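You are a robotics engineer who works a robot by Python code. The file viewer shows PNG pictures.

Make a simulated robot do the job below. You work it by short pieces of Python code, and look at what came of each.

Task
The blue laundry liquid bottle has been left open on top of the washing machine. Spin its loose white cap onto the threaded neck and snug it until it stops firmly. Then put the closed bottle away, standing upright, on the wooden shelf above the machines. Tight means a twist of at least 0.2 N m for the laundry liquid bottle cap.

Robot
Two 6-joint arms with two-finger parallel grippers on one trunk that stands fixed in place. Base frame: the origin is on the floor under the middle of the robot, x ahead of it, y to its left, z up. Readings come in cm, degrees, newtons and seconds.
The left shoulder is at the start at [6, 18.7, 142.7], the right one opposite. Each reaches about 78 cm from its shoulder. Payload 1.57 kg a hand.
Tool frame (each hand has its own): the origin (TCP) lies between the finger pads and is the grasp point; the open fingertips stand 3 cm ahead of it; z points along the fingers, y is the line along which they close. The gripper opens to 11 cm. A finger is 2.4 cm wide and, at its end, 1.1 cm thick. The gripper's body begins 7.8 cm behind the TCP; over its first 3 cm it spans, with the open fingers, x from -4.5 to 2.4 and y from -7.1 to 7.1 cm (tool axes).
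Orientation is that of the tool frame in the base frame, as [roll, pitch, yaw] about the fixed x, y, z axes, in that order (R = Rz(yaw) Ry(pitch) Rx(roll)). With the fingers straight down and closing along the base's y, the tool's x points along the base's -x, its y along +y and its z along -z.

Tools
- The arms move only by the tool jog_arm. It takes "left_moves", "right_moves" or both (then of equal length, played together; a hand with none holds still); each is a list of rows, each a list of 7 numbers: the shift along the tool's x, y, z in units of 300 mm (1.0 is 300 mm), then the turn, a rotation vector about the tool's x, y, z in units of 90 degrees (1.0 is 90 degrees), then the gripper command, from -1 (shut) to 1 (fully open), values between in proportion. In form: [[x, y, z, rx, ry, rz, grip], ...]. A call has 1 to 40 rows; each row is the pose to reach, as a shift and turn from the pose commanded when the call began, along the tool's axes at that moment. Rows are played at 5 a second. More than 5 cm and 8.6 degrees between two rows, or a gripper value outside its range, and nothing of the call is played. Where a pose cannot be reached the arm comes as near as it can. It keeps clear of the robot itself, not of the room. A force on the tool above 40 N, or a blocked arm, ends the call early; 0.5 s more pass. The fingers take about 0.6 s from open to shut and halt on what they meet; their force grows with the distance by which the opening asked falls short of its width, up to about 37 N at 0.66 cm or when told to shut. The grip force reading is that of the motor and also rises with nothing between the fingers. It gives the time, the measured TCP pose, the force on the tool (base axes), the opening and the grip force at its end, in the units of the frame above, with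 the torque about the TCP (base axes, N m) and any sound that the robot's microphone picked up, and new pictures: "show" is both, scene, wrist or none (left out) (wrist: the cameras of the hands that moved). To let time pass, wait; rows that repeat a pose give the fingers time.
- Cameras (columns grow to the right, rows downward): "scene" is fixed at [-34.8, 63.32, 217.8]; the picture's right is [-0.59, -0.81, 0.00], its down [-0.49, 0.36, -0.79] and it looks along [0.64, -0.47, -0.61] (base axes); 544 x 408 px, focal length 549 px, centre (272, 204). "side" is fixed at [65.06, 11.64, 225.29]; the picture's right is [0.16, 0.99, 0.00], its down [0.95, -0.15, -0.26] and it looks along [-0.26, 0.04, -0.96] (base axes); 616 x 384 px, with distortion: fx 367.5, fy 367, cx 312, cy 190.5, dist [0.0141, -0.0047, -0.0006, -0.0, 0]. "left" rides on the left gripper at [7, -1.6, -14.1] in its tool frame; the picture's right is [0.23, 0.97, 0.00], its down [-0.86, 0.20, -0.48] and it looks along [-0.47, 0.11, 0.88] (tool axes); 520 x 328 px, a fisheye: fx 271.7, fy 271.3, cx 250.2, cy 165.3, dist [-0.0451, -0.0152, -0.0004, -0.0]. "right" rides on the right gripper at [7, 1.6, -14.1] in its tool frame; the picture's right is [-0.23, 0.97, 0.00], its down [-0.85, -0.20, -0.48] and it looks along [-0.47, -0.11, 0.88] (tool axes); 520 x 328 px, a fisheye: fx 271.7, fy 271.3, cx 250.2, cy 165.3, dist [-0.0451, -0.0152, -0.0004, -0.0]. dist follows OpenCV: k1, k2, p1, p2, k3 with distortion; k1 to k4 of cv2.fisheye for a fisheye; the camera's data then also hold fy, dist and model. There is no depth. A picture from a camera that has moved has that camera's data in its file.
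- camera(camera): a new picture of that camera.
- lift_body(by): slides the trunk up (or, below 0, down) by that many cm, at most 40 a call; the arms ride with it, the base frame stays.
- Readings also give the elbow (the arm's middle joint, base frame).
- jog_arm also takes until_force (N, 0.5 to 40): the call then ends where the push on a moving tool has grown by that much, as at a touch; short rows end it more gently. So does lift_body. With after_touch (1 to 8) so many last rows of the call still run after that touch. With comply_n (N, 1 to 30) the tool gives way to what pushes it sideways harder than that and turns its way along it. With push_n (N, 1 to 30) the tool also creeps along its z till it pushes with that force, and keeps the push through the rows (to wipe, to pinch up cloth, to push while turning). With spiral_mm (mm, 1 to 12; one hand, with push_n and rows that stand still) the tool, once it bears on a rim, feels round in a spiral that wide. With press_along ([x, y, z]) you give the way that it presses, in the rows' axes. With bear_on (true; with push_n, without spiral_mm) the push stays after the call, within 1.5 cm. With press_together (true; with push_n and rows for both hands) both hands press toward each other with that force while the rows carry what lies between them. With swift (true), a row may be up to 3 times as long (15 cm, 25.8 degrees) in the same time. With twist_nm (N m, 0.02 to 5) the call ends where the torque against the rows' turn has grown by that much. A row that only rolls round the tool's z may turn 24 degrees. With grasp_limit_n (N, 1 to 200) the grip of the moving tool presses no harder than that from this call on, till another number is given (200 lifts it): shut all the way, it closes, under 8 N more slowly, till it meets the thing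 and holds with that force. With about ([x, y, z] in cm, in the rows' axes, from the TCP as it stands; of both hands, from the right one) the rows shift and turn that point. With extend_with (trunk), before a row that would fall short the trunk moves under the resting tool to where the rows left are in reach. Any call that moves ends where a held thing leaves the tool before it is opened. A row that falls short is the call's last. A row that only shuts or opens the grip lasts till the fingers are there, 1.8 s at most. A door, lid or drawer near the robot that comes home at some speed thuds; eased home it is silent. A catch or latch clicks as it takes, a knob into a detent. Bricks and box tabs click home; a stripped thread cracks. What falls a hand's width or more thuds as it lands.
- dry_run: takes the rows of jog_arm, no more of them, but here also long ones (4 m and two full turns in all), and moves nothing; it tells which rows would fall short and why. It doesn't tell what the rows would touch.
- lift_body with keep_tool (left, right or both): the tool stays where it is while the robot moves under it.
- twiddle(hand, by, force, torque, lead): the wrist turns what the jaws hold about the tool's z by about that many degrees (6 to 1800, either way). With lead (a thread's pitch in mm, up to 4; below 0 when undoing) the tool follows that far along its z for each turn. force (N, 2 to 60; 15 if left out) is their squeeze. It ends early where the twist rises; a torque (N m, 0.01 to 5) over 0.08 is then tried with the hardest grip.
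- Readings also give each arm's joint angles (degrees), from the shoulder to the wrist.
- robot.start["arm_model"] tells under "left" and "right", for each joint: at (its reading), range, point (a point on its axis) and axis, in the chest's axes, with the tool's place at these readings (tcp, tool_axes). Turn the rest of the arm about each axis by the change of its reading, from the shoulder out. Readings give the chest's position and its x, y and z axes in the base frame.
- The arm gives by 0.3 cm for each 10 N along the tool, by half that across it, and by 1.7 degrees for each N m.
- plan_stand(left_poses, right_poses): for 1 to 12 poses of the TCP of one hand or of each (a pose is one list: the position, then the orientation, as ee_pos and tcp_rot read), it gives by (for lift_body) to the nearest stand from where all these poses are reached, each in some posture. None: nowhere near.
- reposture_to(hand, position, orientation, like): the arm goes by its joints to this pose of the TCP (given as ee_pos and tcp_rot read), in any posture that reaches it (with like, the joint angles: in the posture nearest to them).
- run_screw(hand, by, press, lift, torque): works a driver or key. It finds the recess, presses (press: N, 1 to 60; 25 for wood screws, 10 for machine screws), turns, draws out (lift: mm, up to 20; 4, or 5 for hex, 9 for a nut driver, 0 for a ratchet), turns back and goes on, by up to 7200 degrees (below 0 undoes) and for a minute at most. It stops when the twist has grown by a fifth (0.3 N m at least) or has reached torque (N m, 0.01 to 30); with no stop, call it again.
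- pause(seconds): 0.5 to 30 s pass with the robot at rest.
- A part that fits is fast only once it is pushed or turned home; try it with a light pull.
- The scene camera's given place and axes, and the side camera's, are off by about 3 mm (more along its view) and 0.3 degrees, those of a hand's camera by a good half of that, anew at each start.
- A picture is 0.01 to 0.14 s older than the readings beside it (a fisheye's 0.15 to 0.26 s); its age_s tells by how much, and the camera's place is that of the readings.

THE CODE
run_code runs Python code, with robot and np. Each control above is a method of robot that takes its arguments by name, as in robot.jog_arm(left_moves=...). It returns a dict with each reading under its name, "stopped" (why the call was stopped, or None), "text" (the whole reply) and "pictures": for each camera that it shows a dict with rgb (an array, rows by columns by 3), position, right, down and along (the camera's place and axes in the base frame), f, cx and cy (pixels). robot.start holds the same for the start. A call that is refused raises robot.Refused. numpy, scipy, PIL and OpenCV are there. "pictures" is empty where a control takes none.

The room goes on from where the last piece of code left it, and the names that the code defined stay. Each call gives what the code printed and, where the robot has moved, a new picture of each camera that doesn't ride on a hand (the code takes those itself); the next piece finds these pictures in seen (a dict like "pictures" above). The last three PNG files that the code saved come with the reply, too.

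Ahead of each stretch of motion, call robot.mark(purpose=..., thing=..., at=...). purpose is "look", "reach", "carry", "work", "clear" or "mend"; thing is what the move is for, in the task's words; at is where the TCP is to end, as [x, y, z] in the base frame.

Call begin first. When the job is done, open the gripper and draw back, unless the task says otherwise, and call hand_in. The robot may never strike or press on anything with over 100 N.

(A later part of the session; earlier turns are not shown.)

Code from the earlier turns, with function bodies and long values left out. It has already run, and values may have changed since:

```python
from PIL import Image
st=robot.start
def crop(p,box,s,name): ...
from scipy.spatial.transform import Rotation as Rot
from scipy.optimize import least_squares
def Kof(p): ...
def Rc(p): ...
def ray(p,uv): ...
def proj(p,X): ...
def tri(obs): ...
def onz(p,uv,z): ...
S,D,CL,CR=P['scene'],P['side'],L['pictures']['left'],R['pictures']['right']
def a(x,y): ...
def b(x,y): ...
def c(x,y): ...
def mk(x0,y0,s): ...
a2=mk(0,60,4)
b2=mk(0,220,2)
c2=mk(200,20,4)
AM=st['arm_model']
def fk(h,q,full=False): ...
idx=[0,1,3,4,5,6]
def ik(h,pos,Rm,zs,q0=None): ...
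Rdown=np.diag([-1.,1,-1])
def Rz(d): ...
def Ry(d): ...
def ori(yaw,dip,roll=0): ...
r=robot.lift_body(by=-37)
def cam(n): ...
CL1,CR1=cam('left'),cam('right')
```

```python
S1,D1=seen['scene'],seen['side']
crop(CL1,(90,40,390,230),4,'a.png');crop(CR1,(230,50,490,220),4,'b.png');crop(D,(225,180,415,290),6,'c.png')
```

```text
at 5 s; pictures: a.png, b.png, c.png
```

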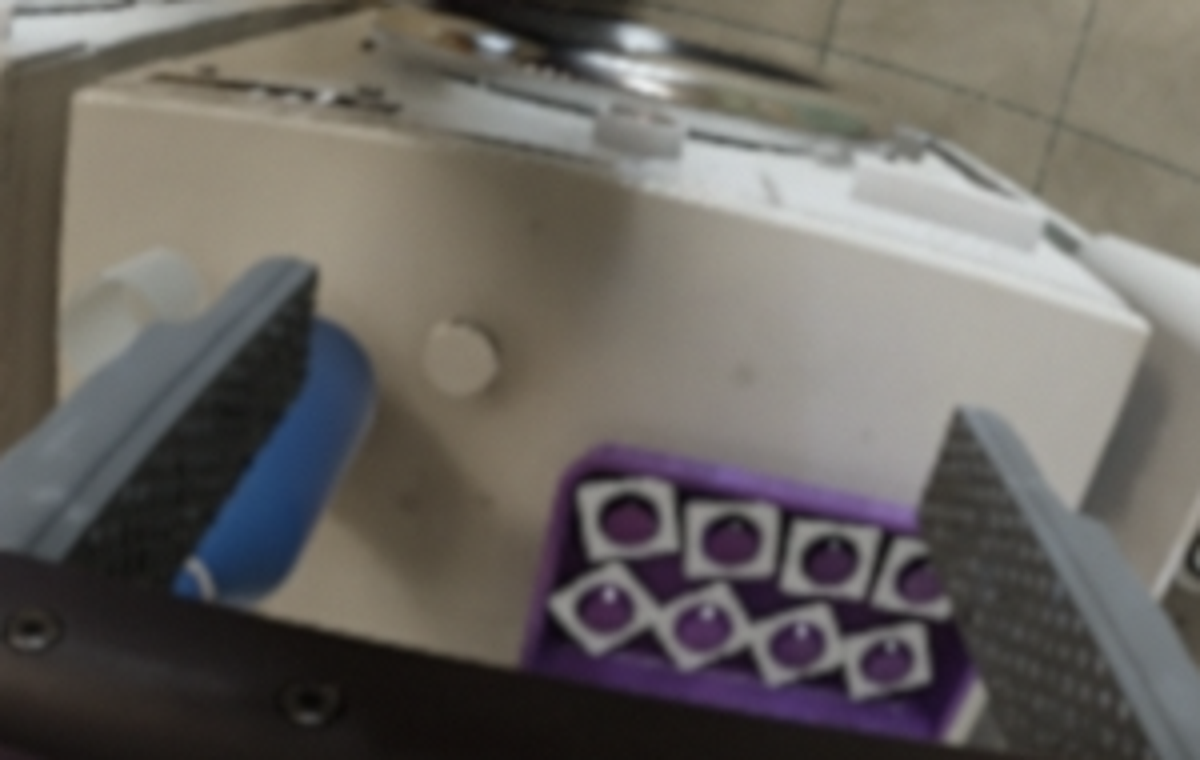

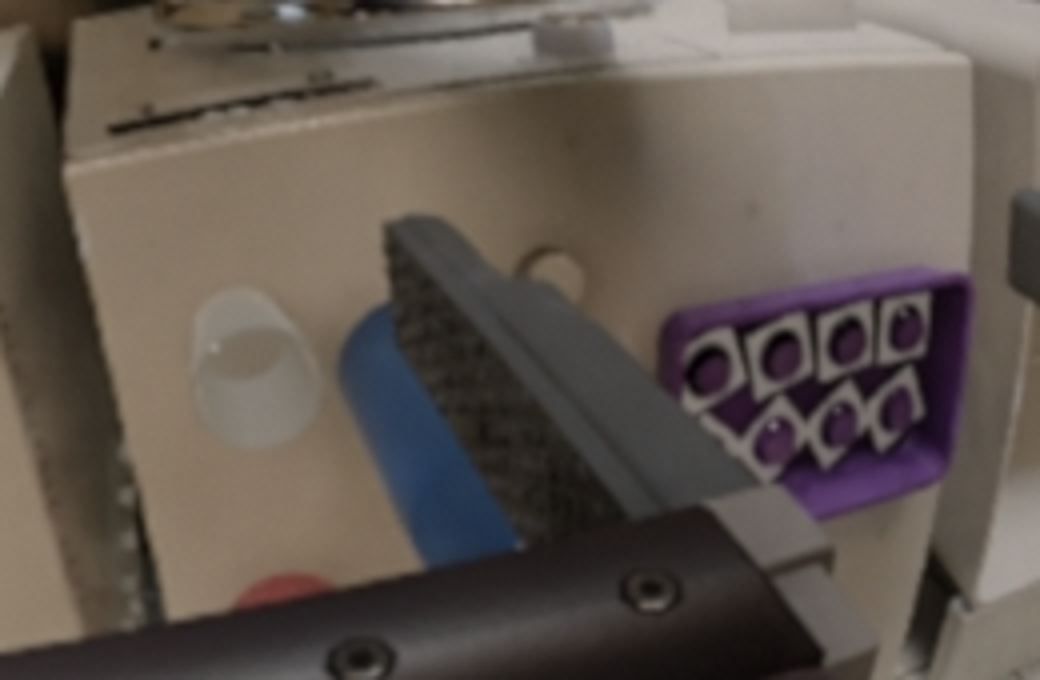

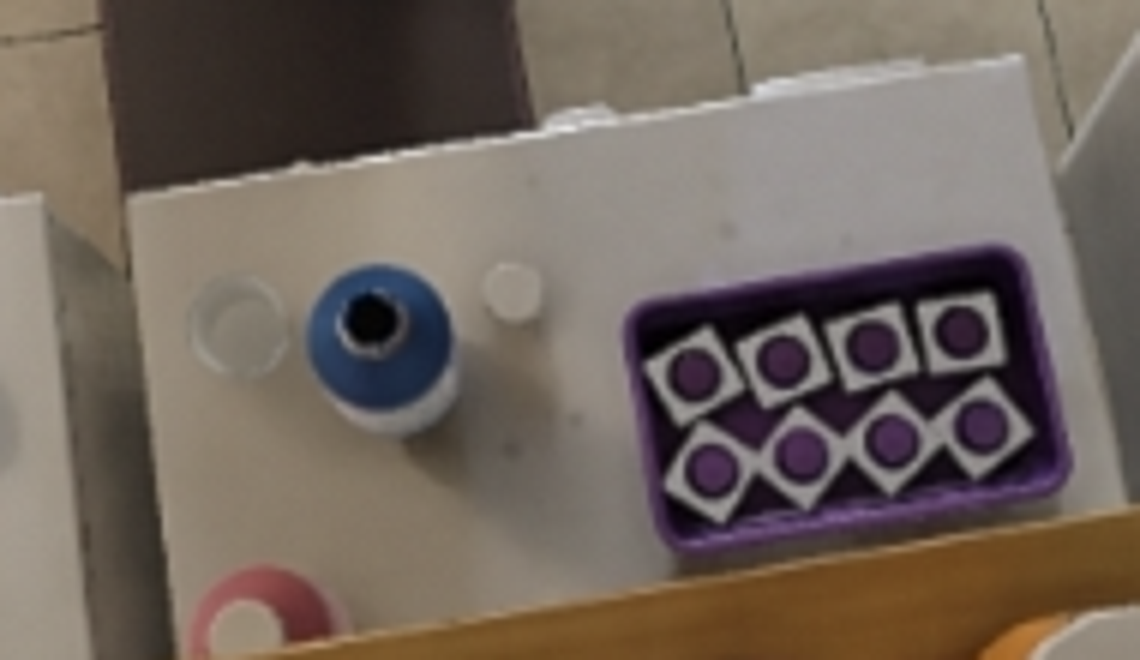

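```python
l1=mk(90,40,4);r1=mk(230,50,4);d1=mk(225,180,6);r0=mk(240,60,7);l0=mk(140,50,7)
for p,n in ((S,'S'),(S1,'S'),(D,'D'),(D1,'D'),(CL,'L'),(CL1,'L'),(CR,'R'),(CR1,'R')): p['id']=n
OBS={
'wc1':[(D,d1(130,197)),(CL1,l1(76,96)),(CR1,r1(67,169)),(CR,r0(57,50)),(CL,c(322,97))],
'wc2':[(D,d1(1021,57)),(CL1,l1(1147,326)),(CR1,r1(969,62))],
's1':[(D,d1(728,230)),(CL1,l1(744,375)),(CR1,r1(752,209)),(CR,r0(846,89)),(CL,l0(884,298))],
's2':[(D,d1(846,240)),(CL1,l1(868,436)),(CR1,r1(841,216))],
's3':[(D,b(601,437)),(CL1,l1(412,502)),(S,a(217,721)),(CL,l0(505,452))],
's4':[(D,b(686,399)),(CL1,l1(486,503)),(S,a(158,781))],
's5':[(D,b(629,78)),(CR1,r1(572,140)),(CL1,l1(535,222))],
'neck':[(S,a(398,432)),(D,b(415,264)),(CL,l0(296,446)),(CR,r0(535,405))],
'cap':[(S,a(303,858)),(D,b(604,229)),(CL,l0(577,280)),(CR,r0(590,173)),(CL1,l1(460,361))],
'pink':[(S,a(357,149)),(D,b(247,686)),(CR,r0(372,795))],
'cup':[(D,b(238,273)),(CR,r0(255,264)),(CR1,r1(256,386))],
'shc':[(S,a2(227,781)),(D,b2(940,71))],
'wcap':[(S,a2(784,174)),(D,b2(600,202))],
'pcap':[(S,a2(622,238)),(D,b2(719,187))],
'jar':[(S,a2(437,446)),(D,b2(832,172))],
'box':[(S,c2(532,189)),(D,b2(125,243))],
}
COR={k:np.zeros(6) for k in 'SDLR'}
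def fix(p,e=None):
    e=COR[p['id']] if e is None else e
    q=dict(p);M=Rc(p);q['position']=p['position']+e[:3]@M
    M2=Rot.from_rotvec(np.radians(e[3:])).as_matrix()@M
    q['right'],q['down'],q['along']=M2;return q
def bundle(flat=('wc1','wc2','s1','s2','s3','s4','s5')):
    keys=list(OBS);X0=np.array([tri(OBS[k])[0] for k in keys])
    sg={'S':[.3,.3,.5,.3,.3,.3],'D':[.3,.3,.5,.3,.3,.3],'L':[.17,.17,.25,.17,.17,.17],'R':[.17,.17,.25,.17,.17,.17]}
    def f(x):
        E=dict(zip('SDLR',x[:24].reshape(4,6)));X=x[24:].reshape(-1,3);o=[]
        for k,Xk in zip(keys,X):
            for p,uv in OBS[k]: o+=list((proj(fix(p,E[p['id']]),Xk)[0]-uv)/.4)
        for k in E:o+=list(E[k]/sg[k])
        z=np.array([X[keys.index(k)][2] for k in flat]);o+=list((z-z.mean())/.1)
        return np.array(o)
    s=least_squares(f,np.r_[np.zeros(24),X0.ravel()],loss='soft_l1')
    for k,e in zip('SDLR',s.x[:24].reshape(4,6)): COR[k]=e;print(k,e.round(2))
    for k,X in zip(keys,s.x[24:].reshape(-1,3)): print(k,X.round(2),[(proj(fix(p),X)[0]-uv).round(1).tolist() for p,uv in OBS[k]])
bundle()
```

```text
S [-0.   -0.1   0.03 -0.2  -0.35 -0.  ]
D [-0.28 -0.11  0.16 -0.03  0.34  0.04]
L [ 0.01  0.22  0.04 -0.13  0.1  -0.02]
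R [ 0.01 -0.16  0.01  0.28 -0.18  0.25]
wc1 [ 31.51 -10.02  85.25] [[-0.1, -0.1], [-0.0, 0.2], [0.1, -0.3], [0.1, 0.3], [-0.4, -0.2]]
wc2 [31.45 48.88 85.25] [[-0.2, 0.0], [-0.1, 0.4], [0.3, -0.7]]
s1 [39.86 27.91 85.29] [[0.1, 0.1], [0.1, 0.0], [-0.1, -0.2], [-0.1, 0.1], [-0.2, 0.0]]
s2 [41.57 35.31 85.27] [[0.2, -0.2], [0.1, -0.3], [-0.1, 1.6]]
s3 [51.34 11.99 85.25] [[0.3, -0.0], [-0.4, 0.4], [0.2, 0.0], [0.8, -0.3]]
s4 [50.25 16.16 85.27] [[0.1, 0.1], [0.1, -0.3], [-0.0, -0.3]]
s5 [34.46 15.89 85.31] [[-0.0, 0.0], [-0.5, -0.5], [0.2, 0.7]]
neck [ 45.4    5.47 106.95] [[0.0, -0.0], [0.1, -0.0], [0.1, -0.3], [-0.0, 0.3]]
cap [41.85 13.57 86.6 ] [[-0.1, -0.1], [0.1, 0.1], [-0.1, -0.1], [0.0, -0.1], [0.0, -0.0]]
pink [ 60.75  -3.3  107.3 ] [[0.2, 0.3], [-0.1, -0.0], [0.2, 0.4]]
cup [42.  -3.4 91.6] [[-0.1, 0.0], [-0.0, 0.1], [0.1, -0.0]]
shc [ 62.5   48.45 137.98] [[-0.5, -0.1], [-0.5, -0.1]]
wcap [ 69.27   8.21 158.98] [[0.0, -0.0], [0.0, 0.0]]
pcap [ 69.75  18.55 157.87] [[0.1, 0.0], [0.1, 0.0]]
jar [ 70.81  30.99 148.08] [[0.1, 0.0], [0.1, 0.0]]
box [ 66.17 -31.57 158.94] [[-0.1, 0.1], [-0.1, -0.0]]
at 5 s; pictures: none, as the robot has not moved
```

```python
from PIL import ImageDraw
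def circ(c,r,n=60):
    t=np.linspace(0,2*np.pi,n);return np.c_[c[0]+r*np.cos(t),c[1]+r*np.sin(t),np.full(n,c[2])]
def over(p,box,s,curves,name=None):
    im=Image.fromarray(p['rgb']).crop(box);im=im.resize((im.width*s,im.height*s),Image.BICUBIC);d=ImageDraw.Draw(im)
    for cv in curves:
        u=(proj(fix(p),cv)-box[:2]+.5)*s-.5
        for x,y in u: d.ellipse((x-1,y-1,x+1,y+1),fill=(255,40,0))
    if name: im.save(name)
    return im
B=np.array([45.4,5.47]);C=np.array([41.85,13.57])
cv_=[circ([*B,106.95],1.5),circ([*B,105],1.85),circ([*B,100.5],4.1),circ([*B,85.5],4.1),circ([*C,86.6],1.8),circ([*C,85.2],1.8),circ([42,-3.4,91.6],3.)]
over(S,(230,295,310,400),9,cv_,'a.png');over(D,(250,212,325,262),14,cv_,'b.png');over(CR,(260,70,340,130),12,cv_,'c.png')
```

```text
at 5 s; pictures: a.png, b.png, c.png
```

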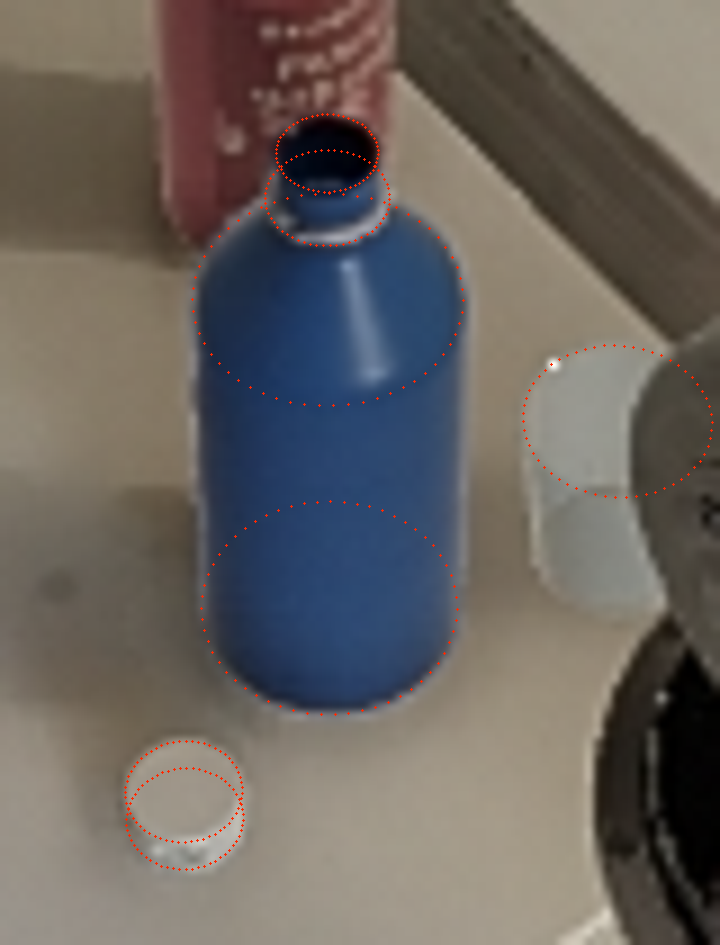

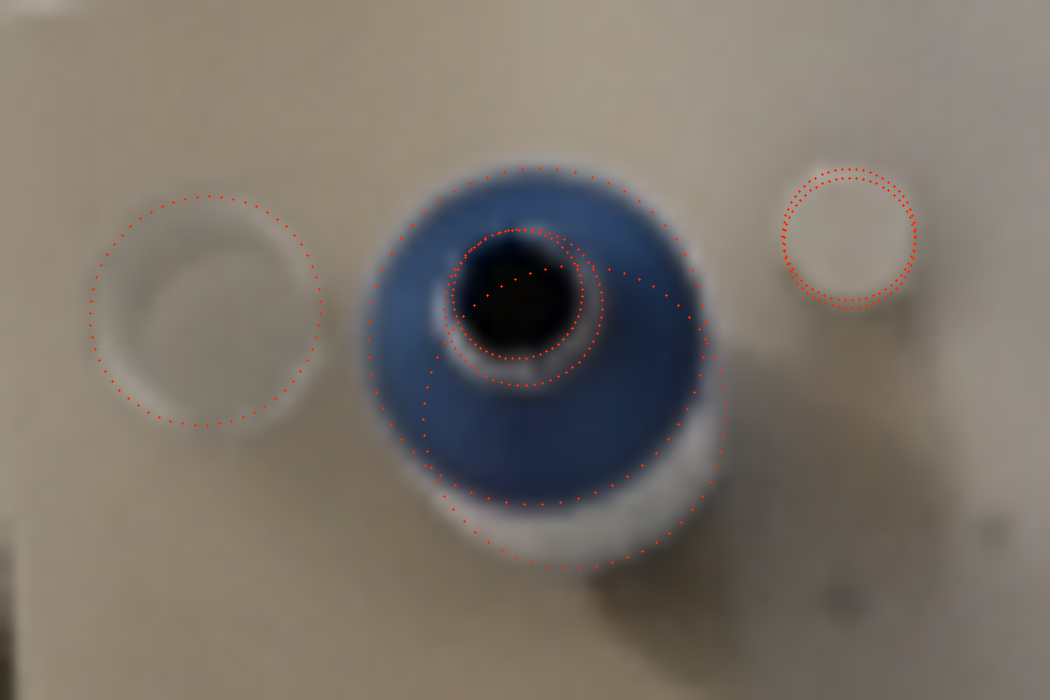

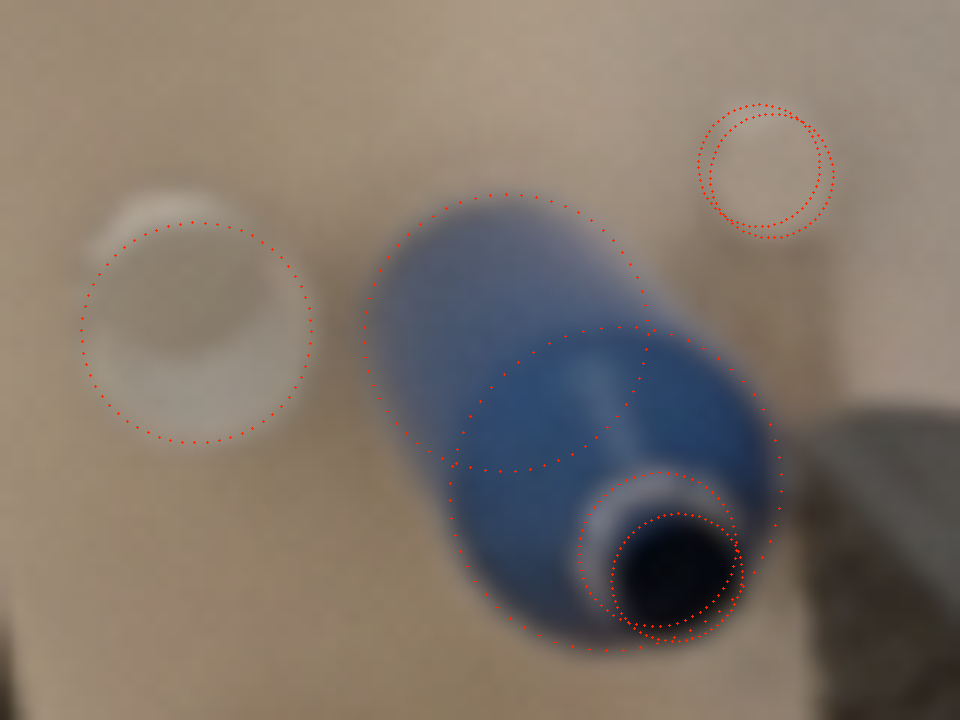

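```python
def pose(r,h): return np.array(r[h+'_ee_pos'],float),Rot.from_euler('xyz',r[h+'_tcp_rot'],degrees=True).as_matrix()
def seg(p,q,n=20): return np.linspace(p,q,n)
def body(p,Rm):
    o=[]
    for z in (-7.8,-10.8):
        cs=[[-4.5,-7.1,z],[2.4,-7.1,z],[2.4,7.1,z],[-4.5,7.1,z]]
        for i in range(4): o.append(seg(cs[i],cs[(i+1)%4])@Rm.T+p)
    return o
bd=body(*pose(st,'left'))+body(*pose(st,'right'))
over(D,(100,20,380,140),4,bd,'a.png');over(S,(200,60,440,240),5,bd,'b.png');crop(D,(100,20,380,140),4,'c.png')
```

```text
at 5 s; pictures: a.png, b.png, c.png
```

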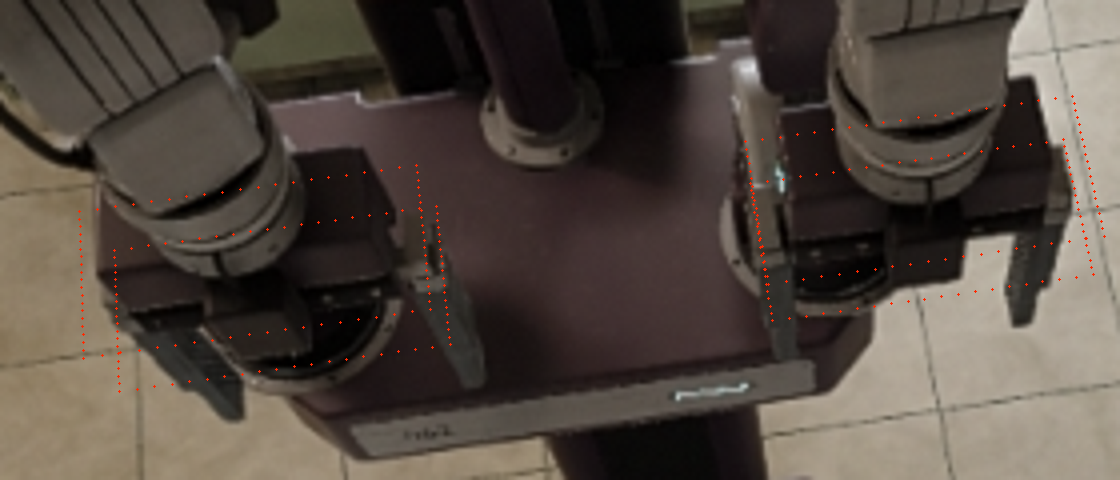

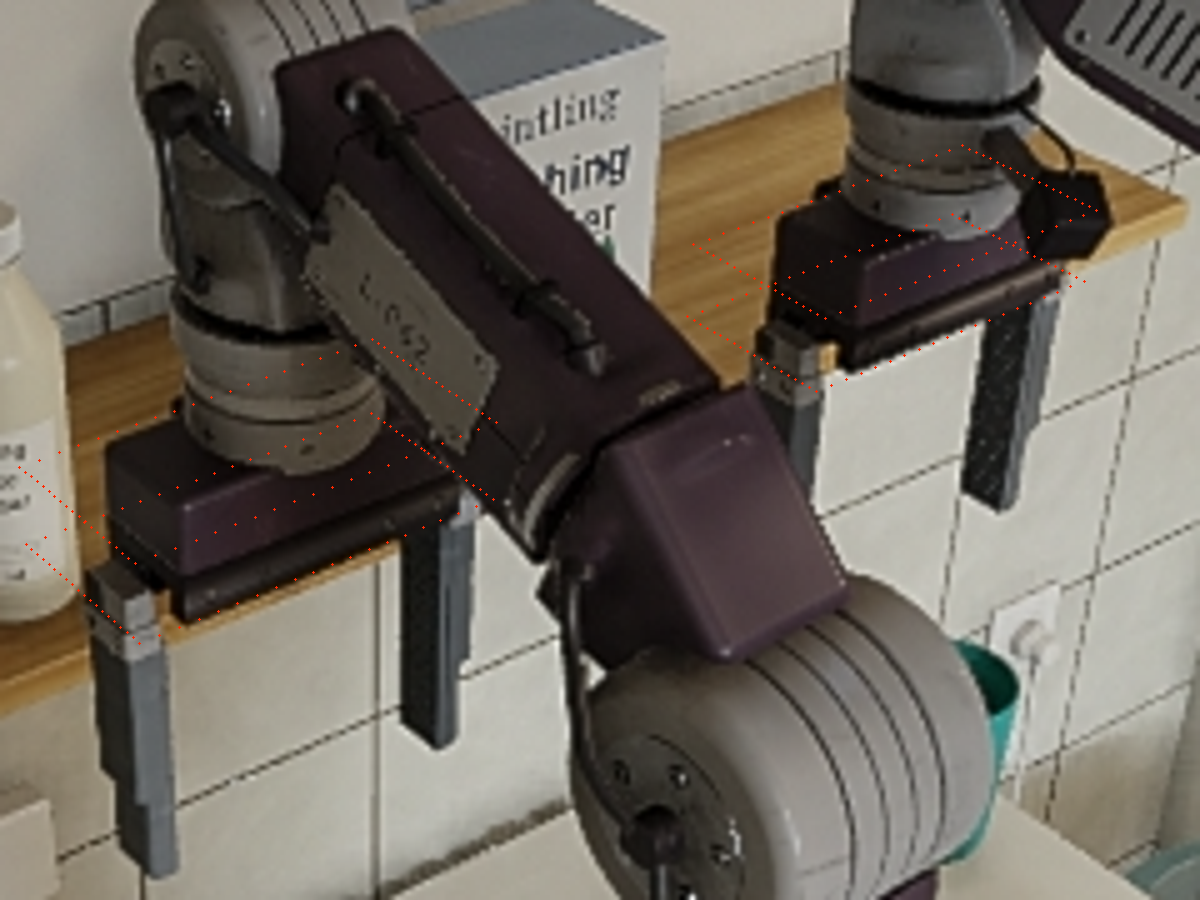

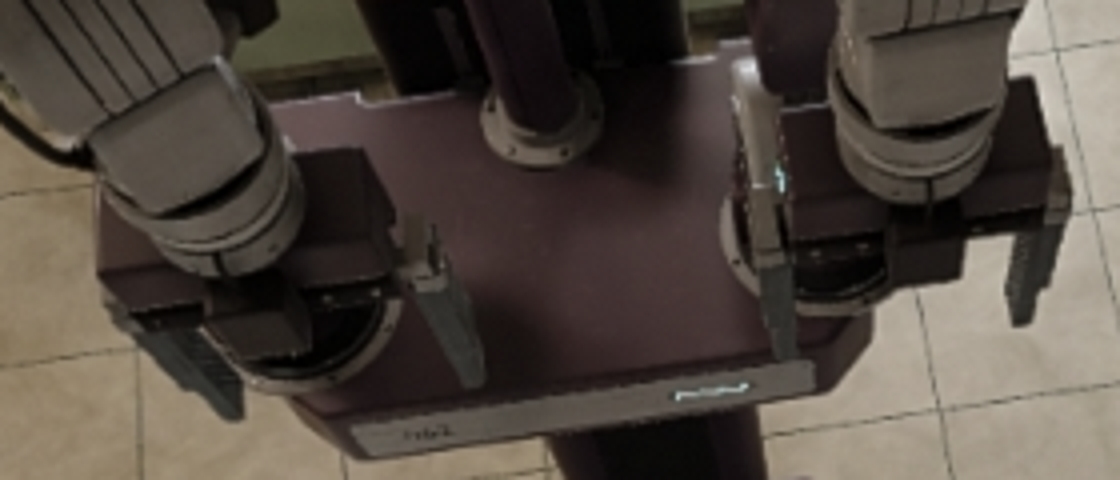

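```python
from scipy.interpolate import PchipInterpolator
def g(w): return float(np.clip(w/5.5-1,-1,1))
def path(W,n,t=None,ease=True):
    # W rows: x,y,z,yaw,dip,opening
    W=np.array(W,float)
    if t is None:
        d=np.maximum(np.linalg.norm(np.diff(W[:,:3],axis=0),axis=1)/3,np.linalg.norm(np.diff(W[:,3:5],axis=0),axis=1)/7)
        t=np.r_[0,np.cumsum(np.maximum(d,1e-3))]
    t=np.array(t,float);t/=t[-1]
    v=np.ones(n)
    if ease:
        k=min(3,n//2)
        for i in range(k): v[i]=v[-1-i]=(i+1)/(k+1)
    return PchipInterpolator(t,W)(np.cumsum(v)/v.sum())
def rows(h,W,r_=None):
    p0,R0=pose(r if r_ is None else r_,h);o=[]
    for w in W:
        o.append([*((w[:3]-p0)@R0/30),*(Rot.from_matrix(R0.T@ori(w[3],w[4])).as_rotvec(degrees=True)/90),g(w[5])])
    return np.array(o).tolist()
def chk(h,W,step=3):
    q=r[h+'_joint angles'];zs=r['chest position'][2]
    for i,w in enumerate(W):
        q,e=ik(h,w[:3],ori(w[3],w[4]),zs,q)
        if i%step==0 or i==len(W)-1 or e>.05: print(i,w.round(1),q,e)
dBC=(C-B)/np.linalg.norm(C-B);yawC=np.degrees(np.arctan2(-dBC[1],-dBC[0]));GC=C+.5*dBC
yawB=np.degrees(np.arctan2(B[1]+18.75,B[0]-6.07));uB=np.array([np.cos(np.radians(yawB)),np.sin(np.radians(yawB))])
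print(yawC,GC,yawB)
WL=path([[*r['left_ee_pos'],0,90,11],[39,15.5,108,-48,90,7.5],[*GC,95,yawC,90,6.5]],16)
WR=path([[*r['right_ee_pos'],0,90,11],[*(B-12*uB),108,yawB,54,11]],16)
chk('left',WL);chk('right',WR)
WR2=path([WR[-1],[*(B-6*uB),100.3,yawB,37,11],[*(B-1*uB),96.5,yawB,30,11]],12);chk('right',WR2,2)
print(robot.dry_run(left_moves=rows('left',WL),right_moves=rows('right',WR))['text'])
```

```text
-66.33352562220375 [41.64929404 14.02794881] 31.625380511738978
0 [ 28.4  19.7 122.6  -1.9  90.   10.9] [  2.5  -6.1   0.   74.6   0.  111.5  -4.3] 0.0
3 [ 32.4  18.2 118.8 -17.9  90.    9.6] [ -1.1  -1.5   0.   78.9   0.  102.5 -16.8] 0.0
6 [ 36.7  16.5 113.1 -36.2  90.    8.3] [ -4.    4.6   0.   85.3   0.   90.1 -32.1] 0.0
9 [ 39.4  15.3 106.6 -50.7  90.    7.3] [ -5.8  10.2   0.   92.8   0.   77.  -44.8] 0.0
12 [ 41.2  14.4  99.1 -62.   90.    6.7] [ -7.   17.1   0.  100.4   0.   62.4 -54.9] 0.0
15 [ 41.6  14.   95.  -66.3  90.    6.5] [ -7.5  21.4   0.  104.1   0.   54.5 -58.9] 0.0
0 [ 27.   -8.1 122.7   0.6  89.3  11. ] [-27.3  -4.3   0.   72.5  -0.4 111.2  26.5] 0.0
3 [ 28.4  -6.8 120.1   6.1  83.1  11. ] [-30.8  -8.1   0.   83.3  -2.9  98.6  24.1] 0.0
6 [ 30.4  -5.1 116.6  13.4  74.8  11. ] [-33.9 -12.4   0.   97.   -5.4  81.1  20.7] 0.0
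9 [ 32.3  -3.4 113.2  20.7  66.5  11. ] [-34.8 -15.4   0.  110.2  -6.3  62.5  15.9] 0.0
12 [ 34.2  -1.7 109.7  28.   58.2  11. ] [-33.3 -16.4   0.  122.5  -4.2  42.3   7.6] 0.0
15 [ 35.2  -0.8 108.   31.6  54.   11. ] [-31.6 -15.7   0.  128.2  -0.   31.6   0. ] 0.0
0 [ 35.4  -0.7 107.6  31.6  53.1  11. ] [-31.6 -15.6   0.  129.6  -0.   29.1   0. ] 0.0
2 [ 36.4  -0.1 105.7  31.6  48.6  11. ] [-31.6 -13.6   0.  135.5  -0.   16.8   0. ] 0.0
4 [ 38.3   1.1 102.8  31.6  42.2  11. ] [-31.6  -7.2   0.  142.1   0.2  -2.6  -0.2] 0.0
6 [ 40.3   2.3 100.3  31.6  36.9  11. ] [-31.6   2.2   0.  145.    0.  -20.3  -0. ] 0.0
8 [42.6  3.8 98.  31.6 32.6 11. ] [-31.6  12.8   0.  144.1   0.  -34.2  -0. ] 0.0
10 [44.2  4.7 96.7 31.6 30.4 11. ] [-31.6  19.1   0.  141.8   0.  -40.5  -0. ] 0.0
11 [44.5  4.9 96.5 31.6 30.  11. ] [-31.6  20.3   0.  141.2   0.  -41.5  -0. ] 0.0
every row is in reach
at 5 s; pictures: scene, side
```

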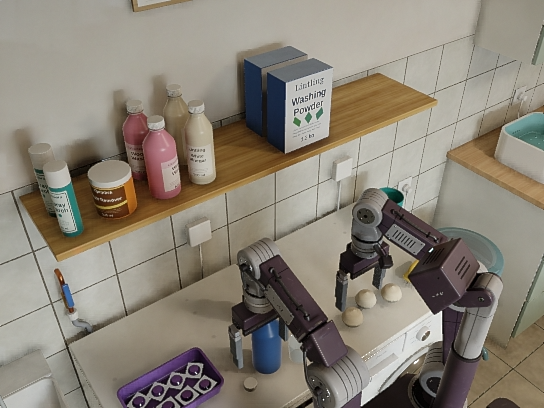

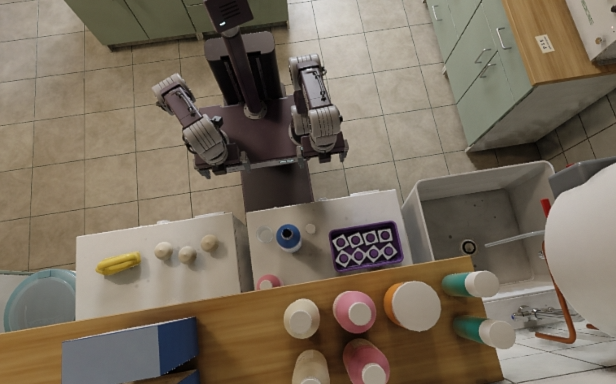

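```python
robot.mark(purpose='reach',thing='white cap',at=[float(GC[0]),float(GC[1]),88.4])
r=robot.jog_arm(left_moves=rows('left',WL),right_moves=rows('right',WR))
print(r['text'])
def cam(n):
    p=robot.camera(camera=n)['pictures'][n];p['id']={'left':'L','right':'R','scene':'S','side':'D'}[n];return p
CL2,CR2=cam('left'),cam('right')
over(CL2,(0,0,520,328),2,cv_,'a.png');over(CR2,(0,0,520,328),2,cv_,'b.png')
```

```text
time: 9.4
left_ee_pos: [41.6, 14.23, 94.99]
left_tcp_rot: [179.9, -0.3, 113.9]
left_force: [0.4, -0.1, 0.1]
left_moment: [0.02, 0.0, 0.02]
left_grip_width: 6.6
left_gripper_force: 0.0
left_joint angles: [-7.5, 21.5, 0.0, 103.9, -0.3, 54.8, -58.3]
left_elbow: [19.76, 16.88, 130.8]
right_ee_pos: [35.25, -0.76, 107.96]
right_tcp_rot: [-180.0, 35.9, -148.3]
right_force: [0.8, -0.3, 0.3]
right_moment: [0.03, -0.02, 0.02]
right_grip_width: 11.0
right_gripper_force: 0.1
right_joint angles: [-31.6, -15.8, 0.0, 128.1, 0.2, 31.8, -0.3]
right_elbow: [2.14, -20.99, 134.26]
left joints allow a turn about the tool's z of: [110.0, -230.0]
right joints allow a turn about the tool's z of: [170.0, -170.0]
trunk travel left (down, up): [-58.5, 40.5]
chest position: [0.15, 0.01, 105.74]
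chest axes: [[1.0, 0.0, -0.0005], [0.0, 1.0, -0.0001], [0.0005, 0.0001, 1.0]]
at 9 s; pictures: scene, side, a.png, b.png
```

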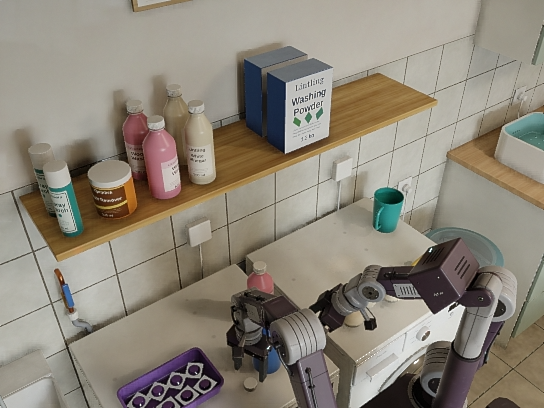

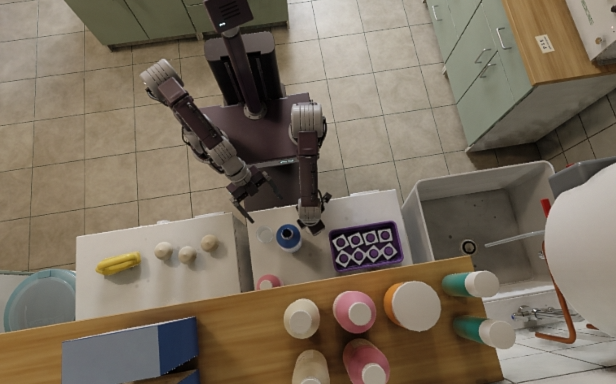

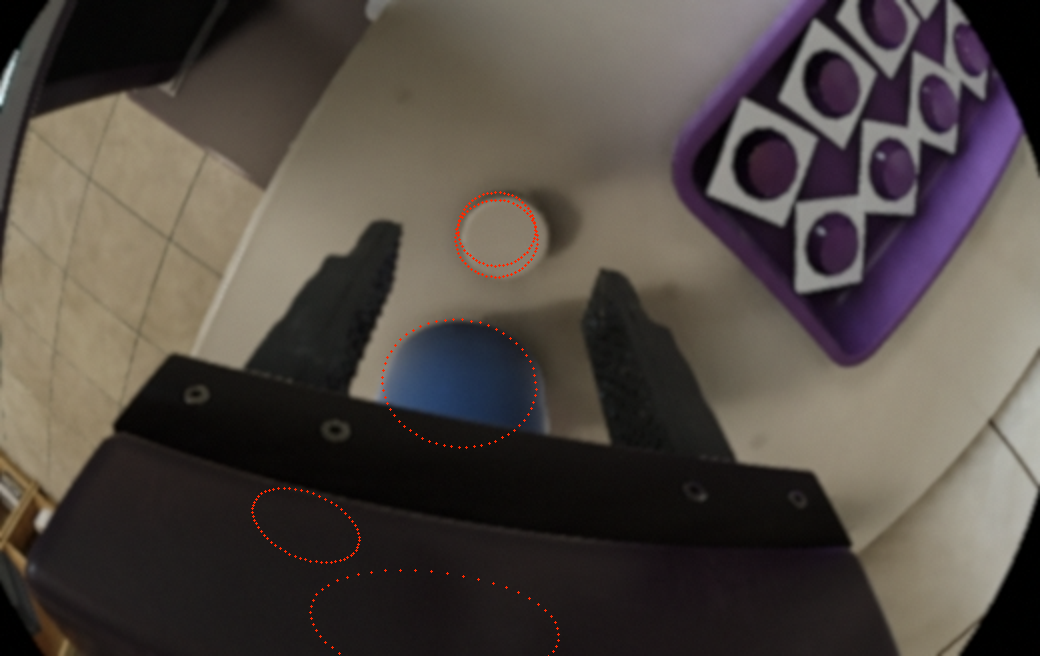

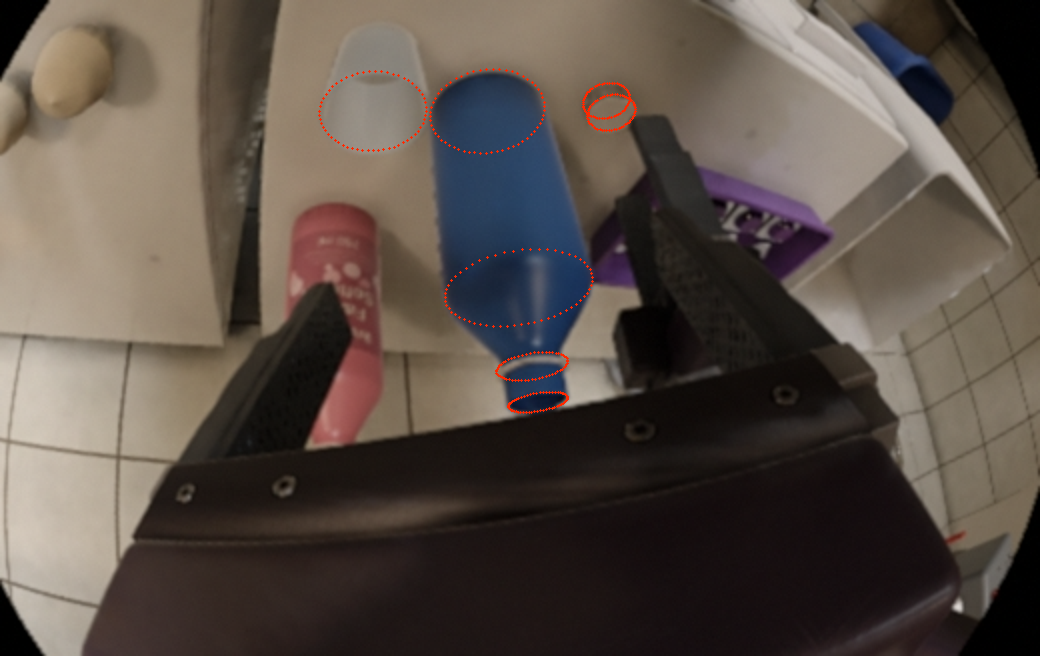

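```python
def enh(p,box,s,name):
    im=np.array(Image.fromarray(p['rgb']).crop(box).resize(((box[2]-box[0])*s,(box[3]-box[1])*s),Image.BICUBIC)).astype(float)
    lo,hi=np.percentile(im,[1,99.7]);Image.fromarray(np.clip((im-lo)/(hi-lo)*255,0,255).astype('uint8')).save(name)
enh(CL2,(170,30,390,230),5,'a.png');enh(CR2,(200,10,380,110),6,'b.png');enh(CR2,(210,110,370,220),6,'c.png')
```

```text
at 9 s; pictures: a.png, b.png, c.png
```

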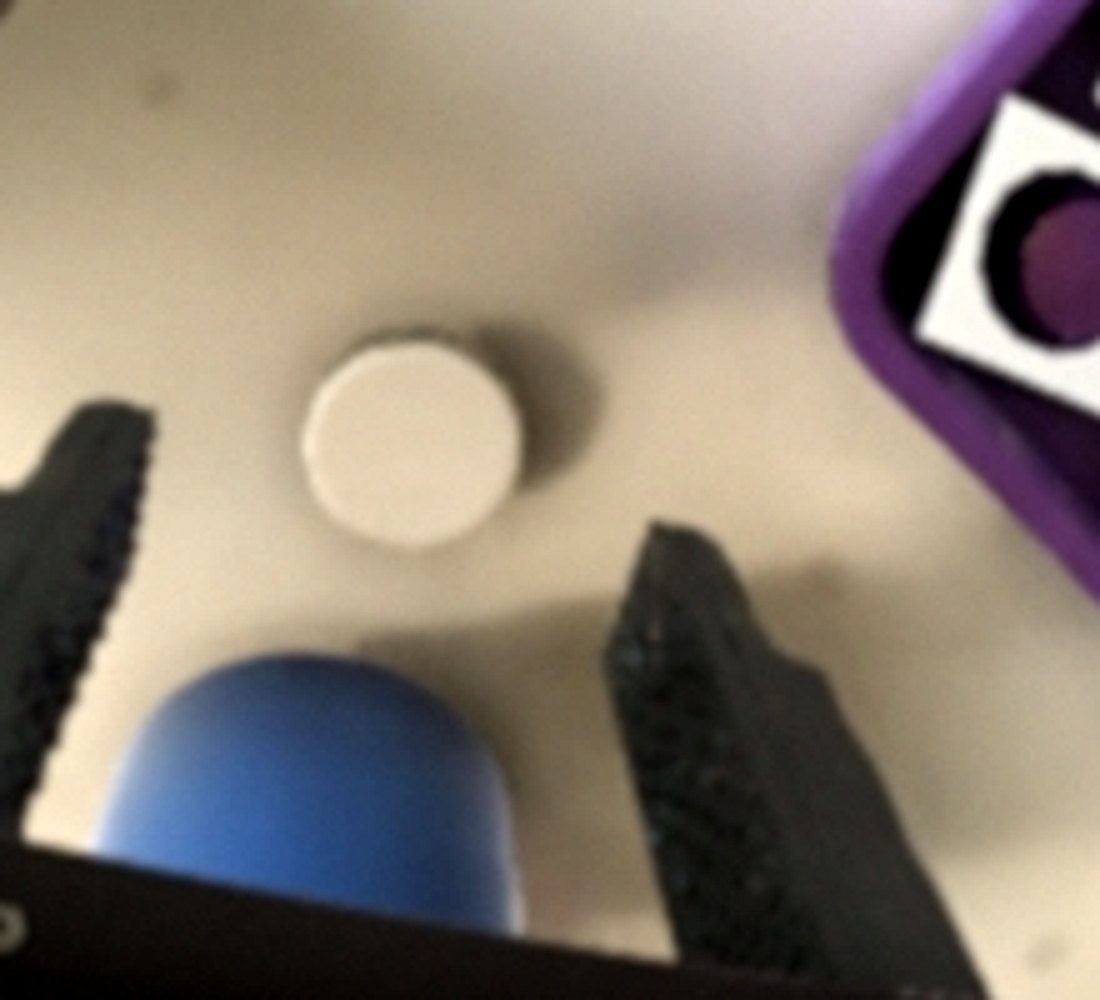

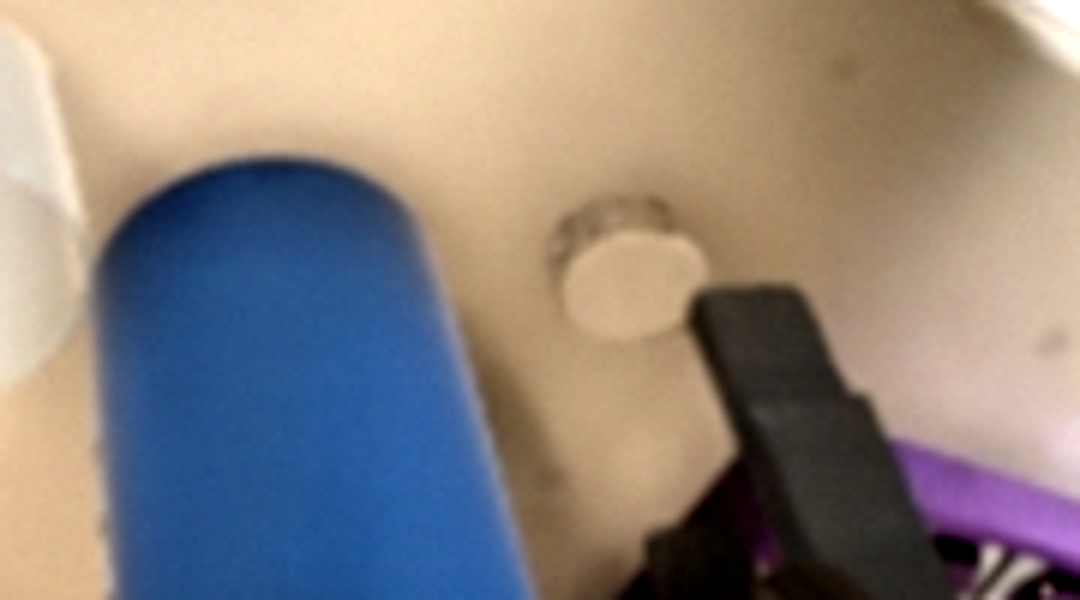

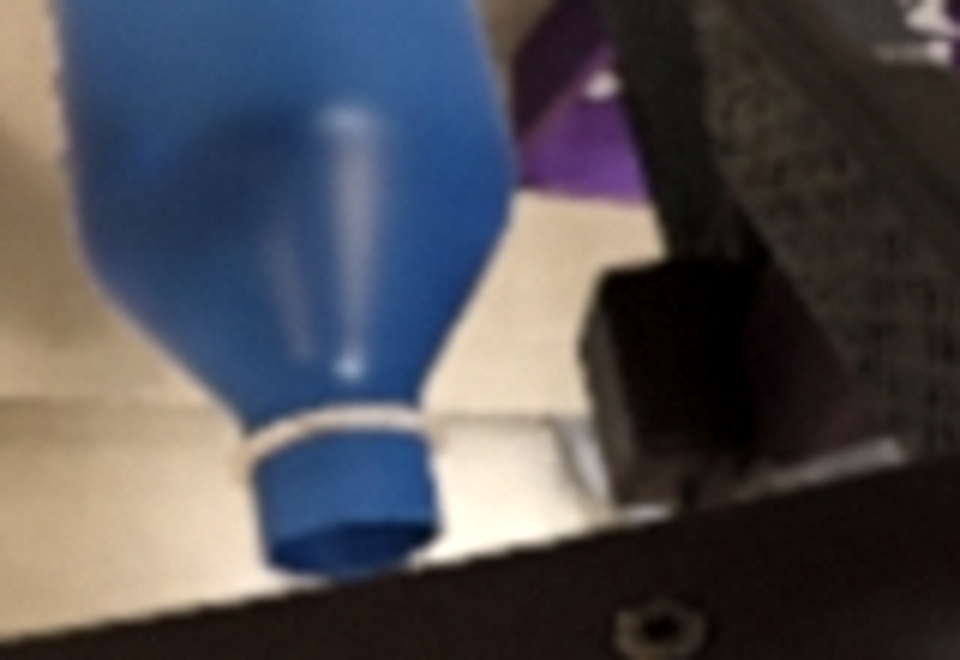

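```python
l2=mk(170,30,5);r2=mk(200,10,6);r2b=mk(210,110,6)
OBS['cap']+=[(CL2,l2(413,444)),(CR2,r2(635,286))]
OBS['s5']+=[(CL2,l2(158,88)),(CR2,r2(843,67))]
OBS['s4']+=[(CL2,l2(825,578))]
OBS['s1']+=[(CR2,r2(1054,341))]
OBS['neck']+=[(CR2,r2b(353,549))]
OBS['wc2']+=[(CR2,c(906,146))]
bundle()
# cap radius
for z in (86.5,86.8):
    print([onz(fix(CL2),l2(*u),z)[:2] for u in ((303,444),(523,444),(413,340),(413,548))])
# fingertip corners in the tool frame
p,Rm=pose(r,'left');q=fix(CL2)
for u in (l2(157,411),l2(652,520),l2(603,655)):
    o=(q['position']-p)@Rm;d=ray(q,u)@Rm;print((o+d*(3-o[2])/d[2]).round(2))
```

```text
S [-0.02 -0.11  0.09 -0.28 -0.29 -0.06]
D [-0.26 -0.07  0.03  0.08  0.31 -0.01]
L [-0.09  0.48  0.17 -0.09  0.08 -0.04]
R [-0.03 -0.    0.03  0.37 -0.22  0.12]
wc1 [ 31.81 -10.02  85.24] [[-0.2, -0.1], [-0.0, 0.0], [0.4, -0.0], [0.1, 0.3], [-0.5, -0.4]]
wc2 [31.83 48.93 85.19] [[-0.2, 0.1], [-0.2, 0.5], [-0.1, -0.7], [0.5, 0.3]]
s1 [40.19 27.95 85.31] [[0.2, 0.0], [0.3, 0.0], [-0.1, -0.3], [-0.1, -0.1], [-0.1, -0.0], [-0.3, 0.2]]
s2 [41.92 35.34 85.28] [[0.2, -0.3], [0.1, -0.2], [-0.3, 1.5]]
s3 [51.71 11.99 85.26] [[0.3, 0.1], [-0.5, 0.4], [0.2, 0.2], [0.7, -0.3]]
s4 [50.66 16.12 85.29] [[0.0, 0.3], [-0.2, -0.1], [0.0, -0.3], [0.0, -0.2]]
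s5 [34.82 15.95 85.31] [[0.1, 0.1], [-0.3, -0.2], [0.4, 0.9], [0.0, 0.2], [0.2, -0.3]]
neck [ 45.68   5.49 107.06] [[-0.0, -0.0], [0.1, -0.1], [0.1, -0.4], [0.1, 0.2], [-0.1, 0.0]]
cap [42.15 13.63 86.82] [[-0.1, -0.2], [0.2, -0.1], [-0.1, -0.2], [0.2, -0.1], [0.2, 0.2], [-0.1, -0.1], [-0.3, -0.0]]
pink [ 61.04  -3.31 107.4 ] [[0.3, 0.4], [-0.2, 0.0], [0.4, 0.4]]
cup [42.32 -3.42 91.54] [[-0.1, 0.1], [-0.1, -0.0], [0.1, -0.0]]
shc [ 62.78  48.45 138.08] [[-0.5, -0.1], [-0.6, -0.1]]
wcap [ 69.47   8.21 159.13] [[0.0, -0.0], [0.0, 0.0]]
pcap [ 69.96  18.54 158.02] [[0.1, 0.0], [0.1, 0.0]]
jar [ 71.05  30.99 148.22] [[0.1, 0.0], [0.1, 0.0]]
box [ 66.33 -31.55 159.09] [[-0.1, 0.1], [-0.1, -0.0]]
[array([40.67, 12.39]), array([43.76, 14.73]), array([41.07, 15.07]), array([43.43, 11.96])]
[array([40.62, 12.48]), array([43.68, 14.79]), array([41.02, 15.12]), array([43.35, 12.06])]
[ 0.57 -3.63  3.  ]
[0.56 3.29 3.  ]
[-1.62  3.23  3.  ]
at 9 s; pictures: none, as the robot has not moved
```

```python
def tool_pt(q,rr,h,u,z):
    p,Rm=pose(rr,h);o=(q['position']-p)@Rm;d=ray(q,u)@Rm;return (o+d*(z-o[2])/d[2]).round(2)
r2_=r
for z in (2.5,3.):
  print('L',[tool_pt(CL2,r,'left',u,z) for u in (l2(157,411),l2(652,520),l2(603,655))])
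p,Rm=pose(r,'left');print((CL2['position']-p)@Rm, Rc(CL2)@Rm)
p_,Rm_=pose(st,'left');print((CL['position']-p_)@Rm_, Rc(CL)@Rm_)
def fing(p,Rm,w):
    o=[]
    for s in (-1,1):
        cs=[[-1.2,s*w/2,3],[1.2,s*w/2,3],[1.2,s*(w/2+1.1),3],[-1.2,s*(w/2+1.1),3]]
        for i in range(4): o.append(seg(cs[i],cs[(i+1)%4],8)@Rm.T+p)
    return o
over(CR2,(280,30,380,130),9,fing(p,Rm,6.6),'a.png')
S2=cam('scene');over(S2,(220,340,290,400),12,fing(p,Rm,6.6)+[circ([42.15,13.63,86.82],1.9)],'b.png')
im=Image.new('RGB',(1200,1000))
im.paste(Image.fromarray(CL['rgb']).crop((140,90,380,190)).resize((1200,500),Image.BICUBIC),(0,0))
im.paste(Image.fromarray(CR['rgb']).crop((140,90,380,190)).resize((1200,500),Image.BICUBIC),(0,500));im.save('c.png')
```

```text
L [array([ 1.25, -3.56,  2.5 ]), array([1.25, 3.14, 2.5 ]), array([-0.86,  3.08,  2.5 ])]
L [array([ 1.08, -3.62,  3.  ]), array([1.08, 3.28, 3.  ]), array([-1.09,  3.22,  3.  ])]
[  6.9466315   -1.61130093 -14.21665643] [[ 0.22860932  0.97348881  0.00069604]
 [-0.85618157  0.20134385 -0.47583878]
 [-0.46336703  0.10810498  0.8795759 ]]
[  6.97252467  -1.62221485 -14.13219087] [[ 0.22929699  0.97330128 -0.0014002 ]
 [-0.85648172  0.2009937  -0.47550588]
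 [-0.46257368  0.11021019  0.87970868]]
at 9 s; pictures: a.png, b.png, c.png
```

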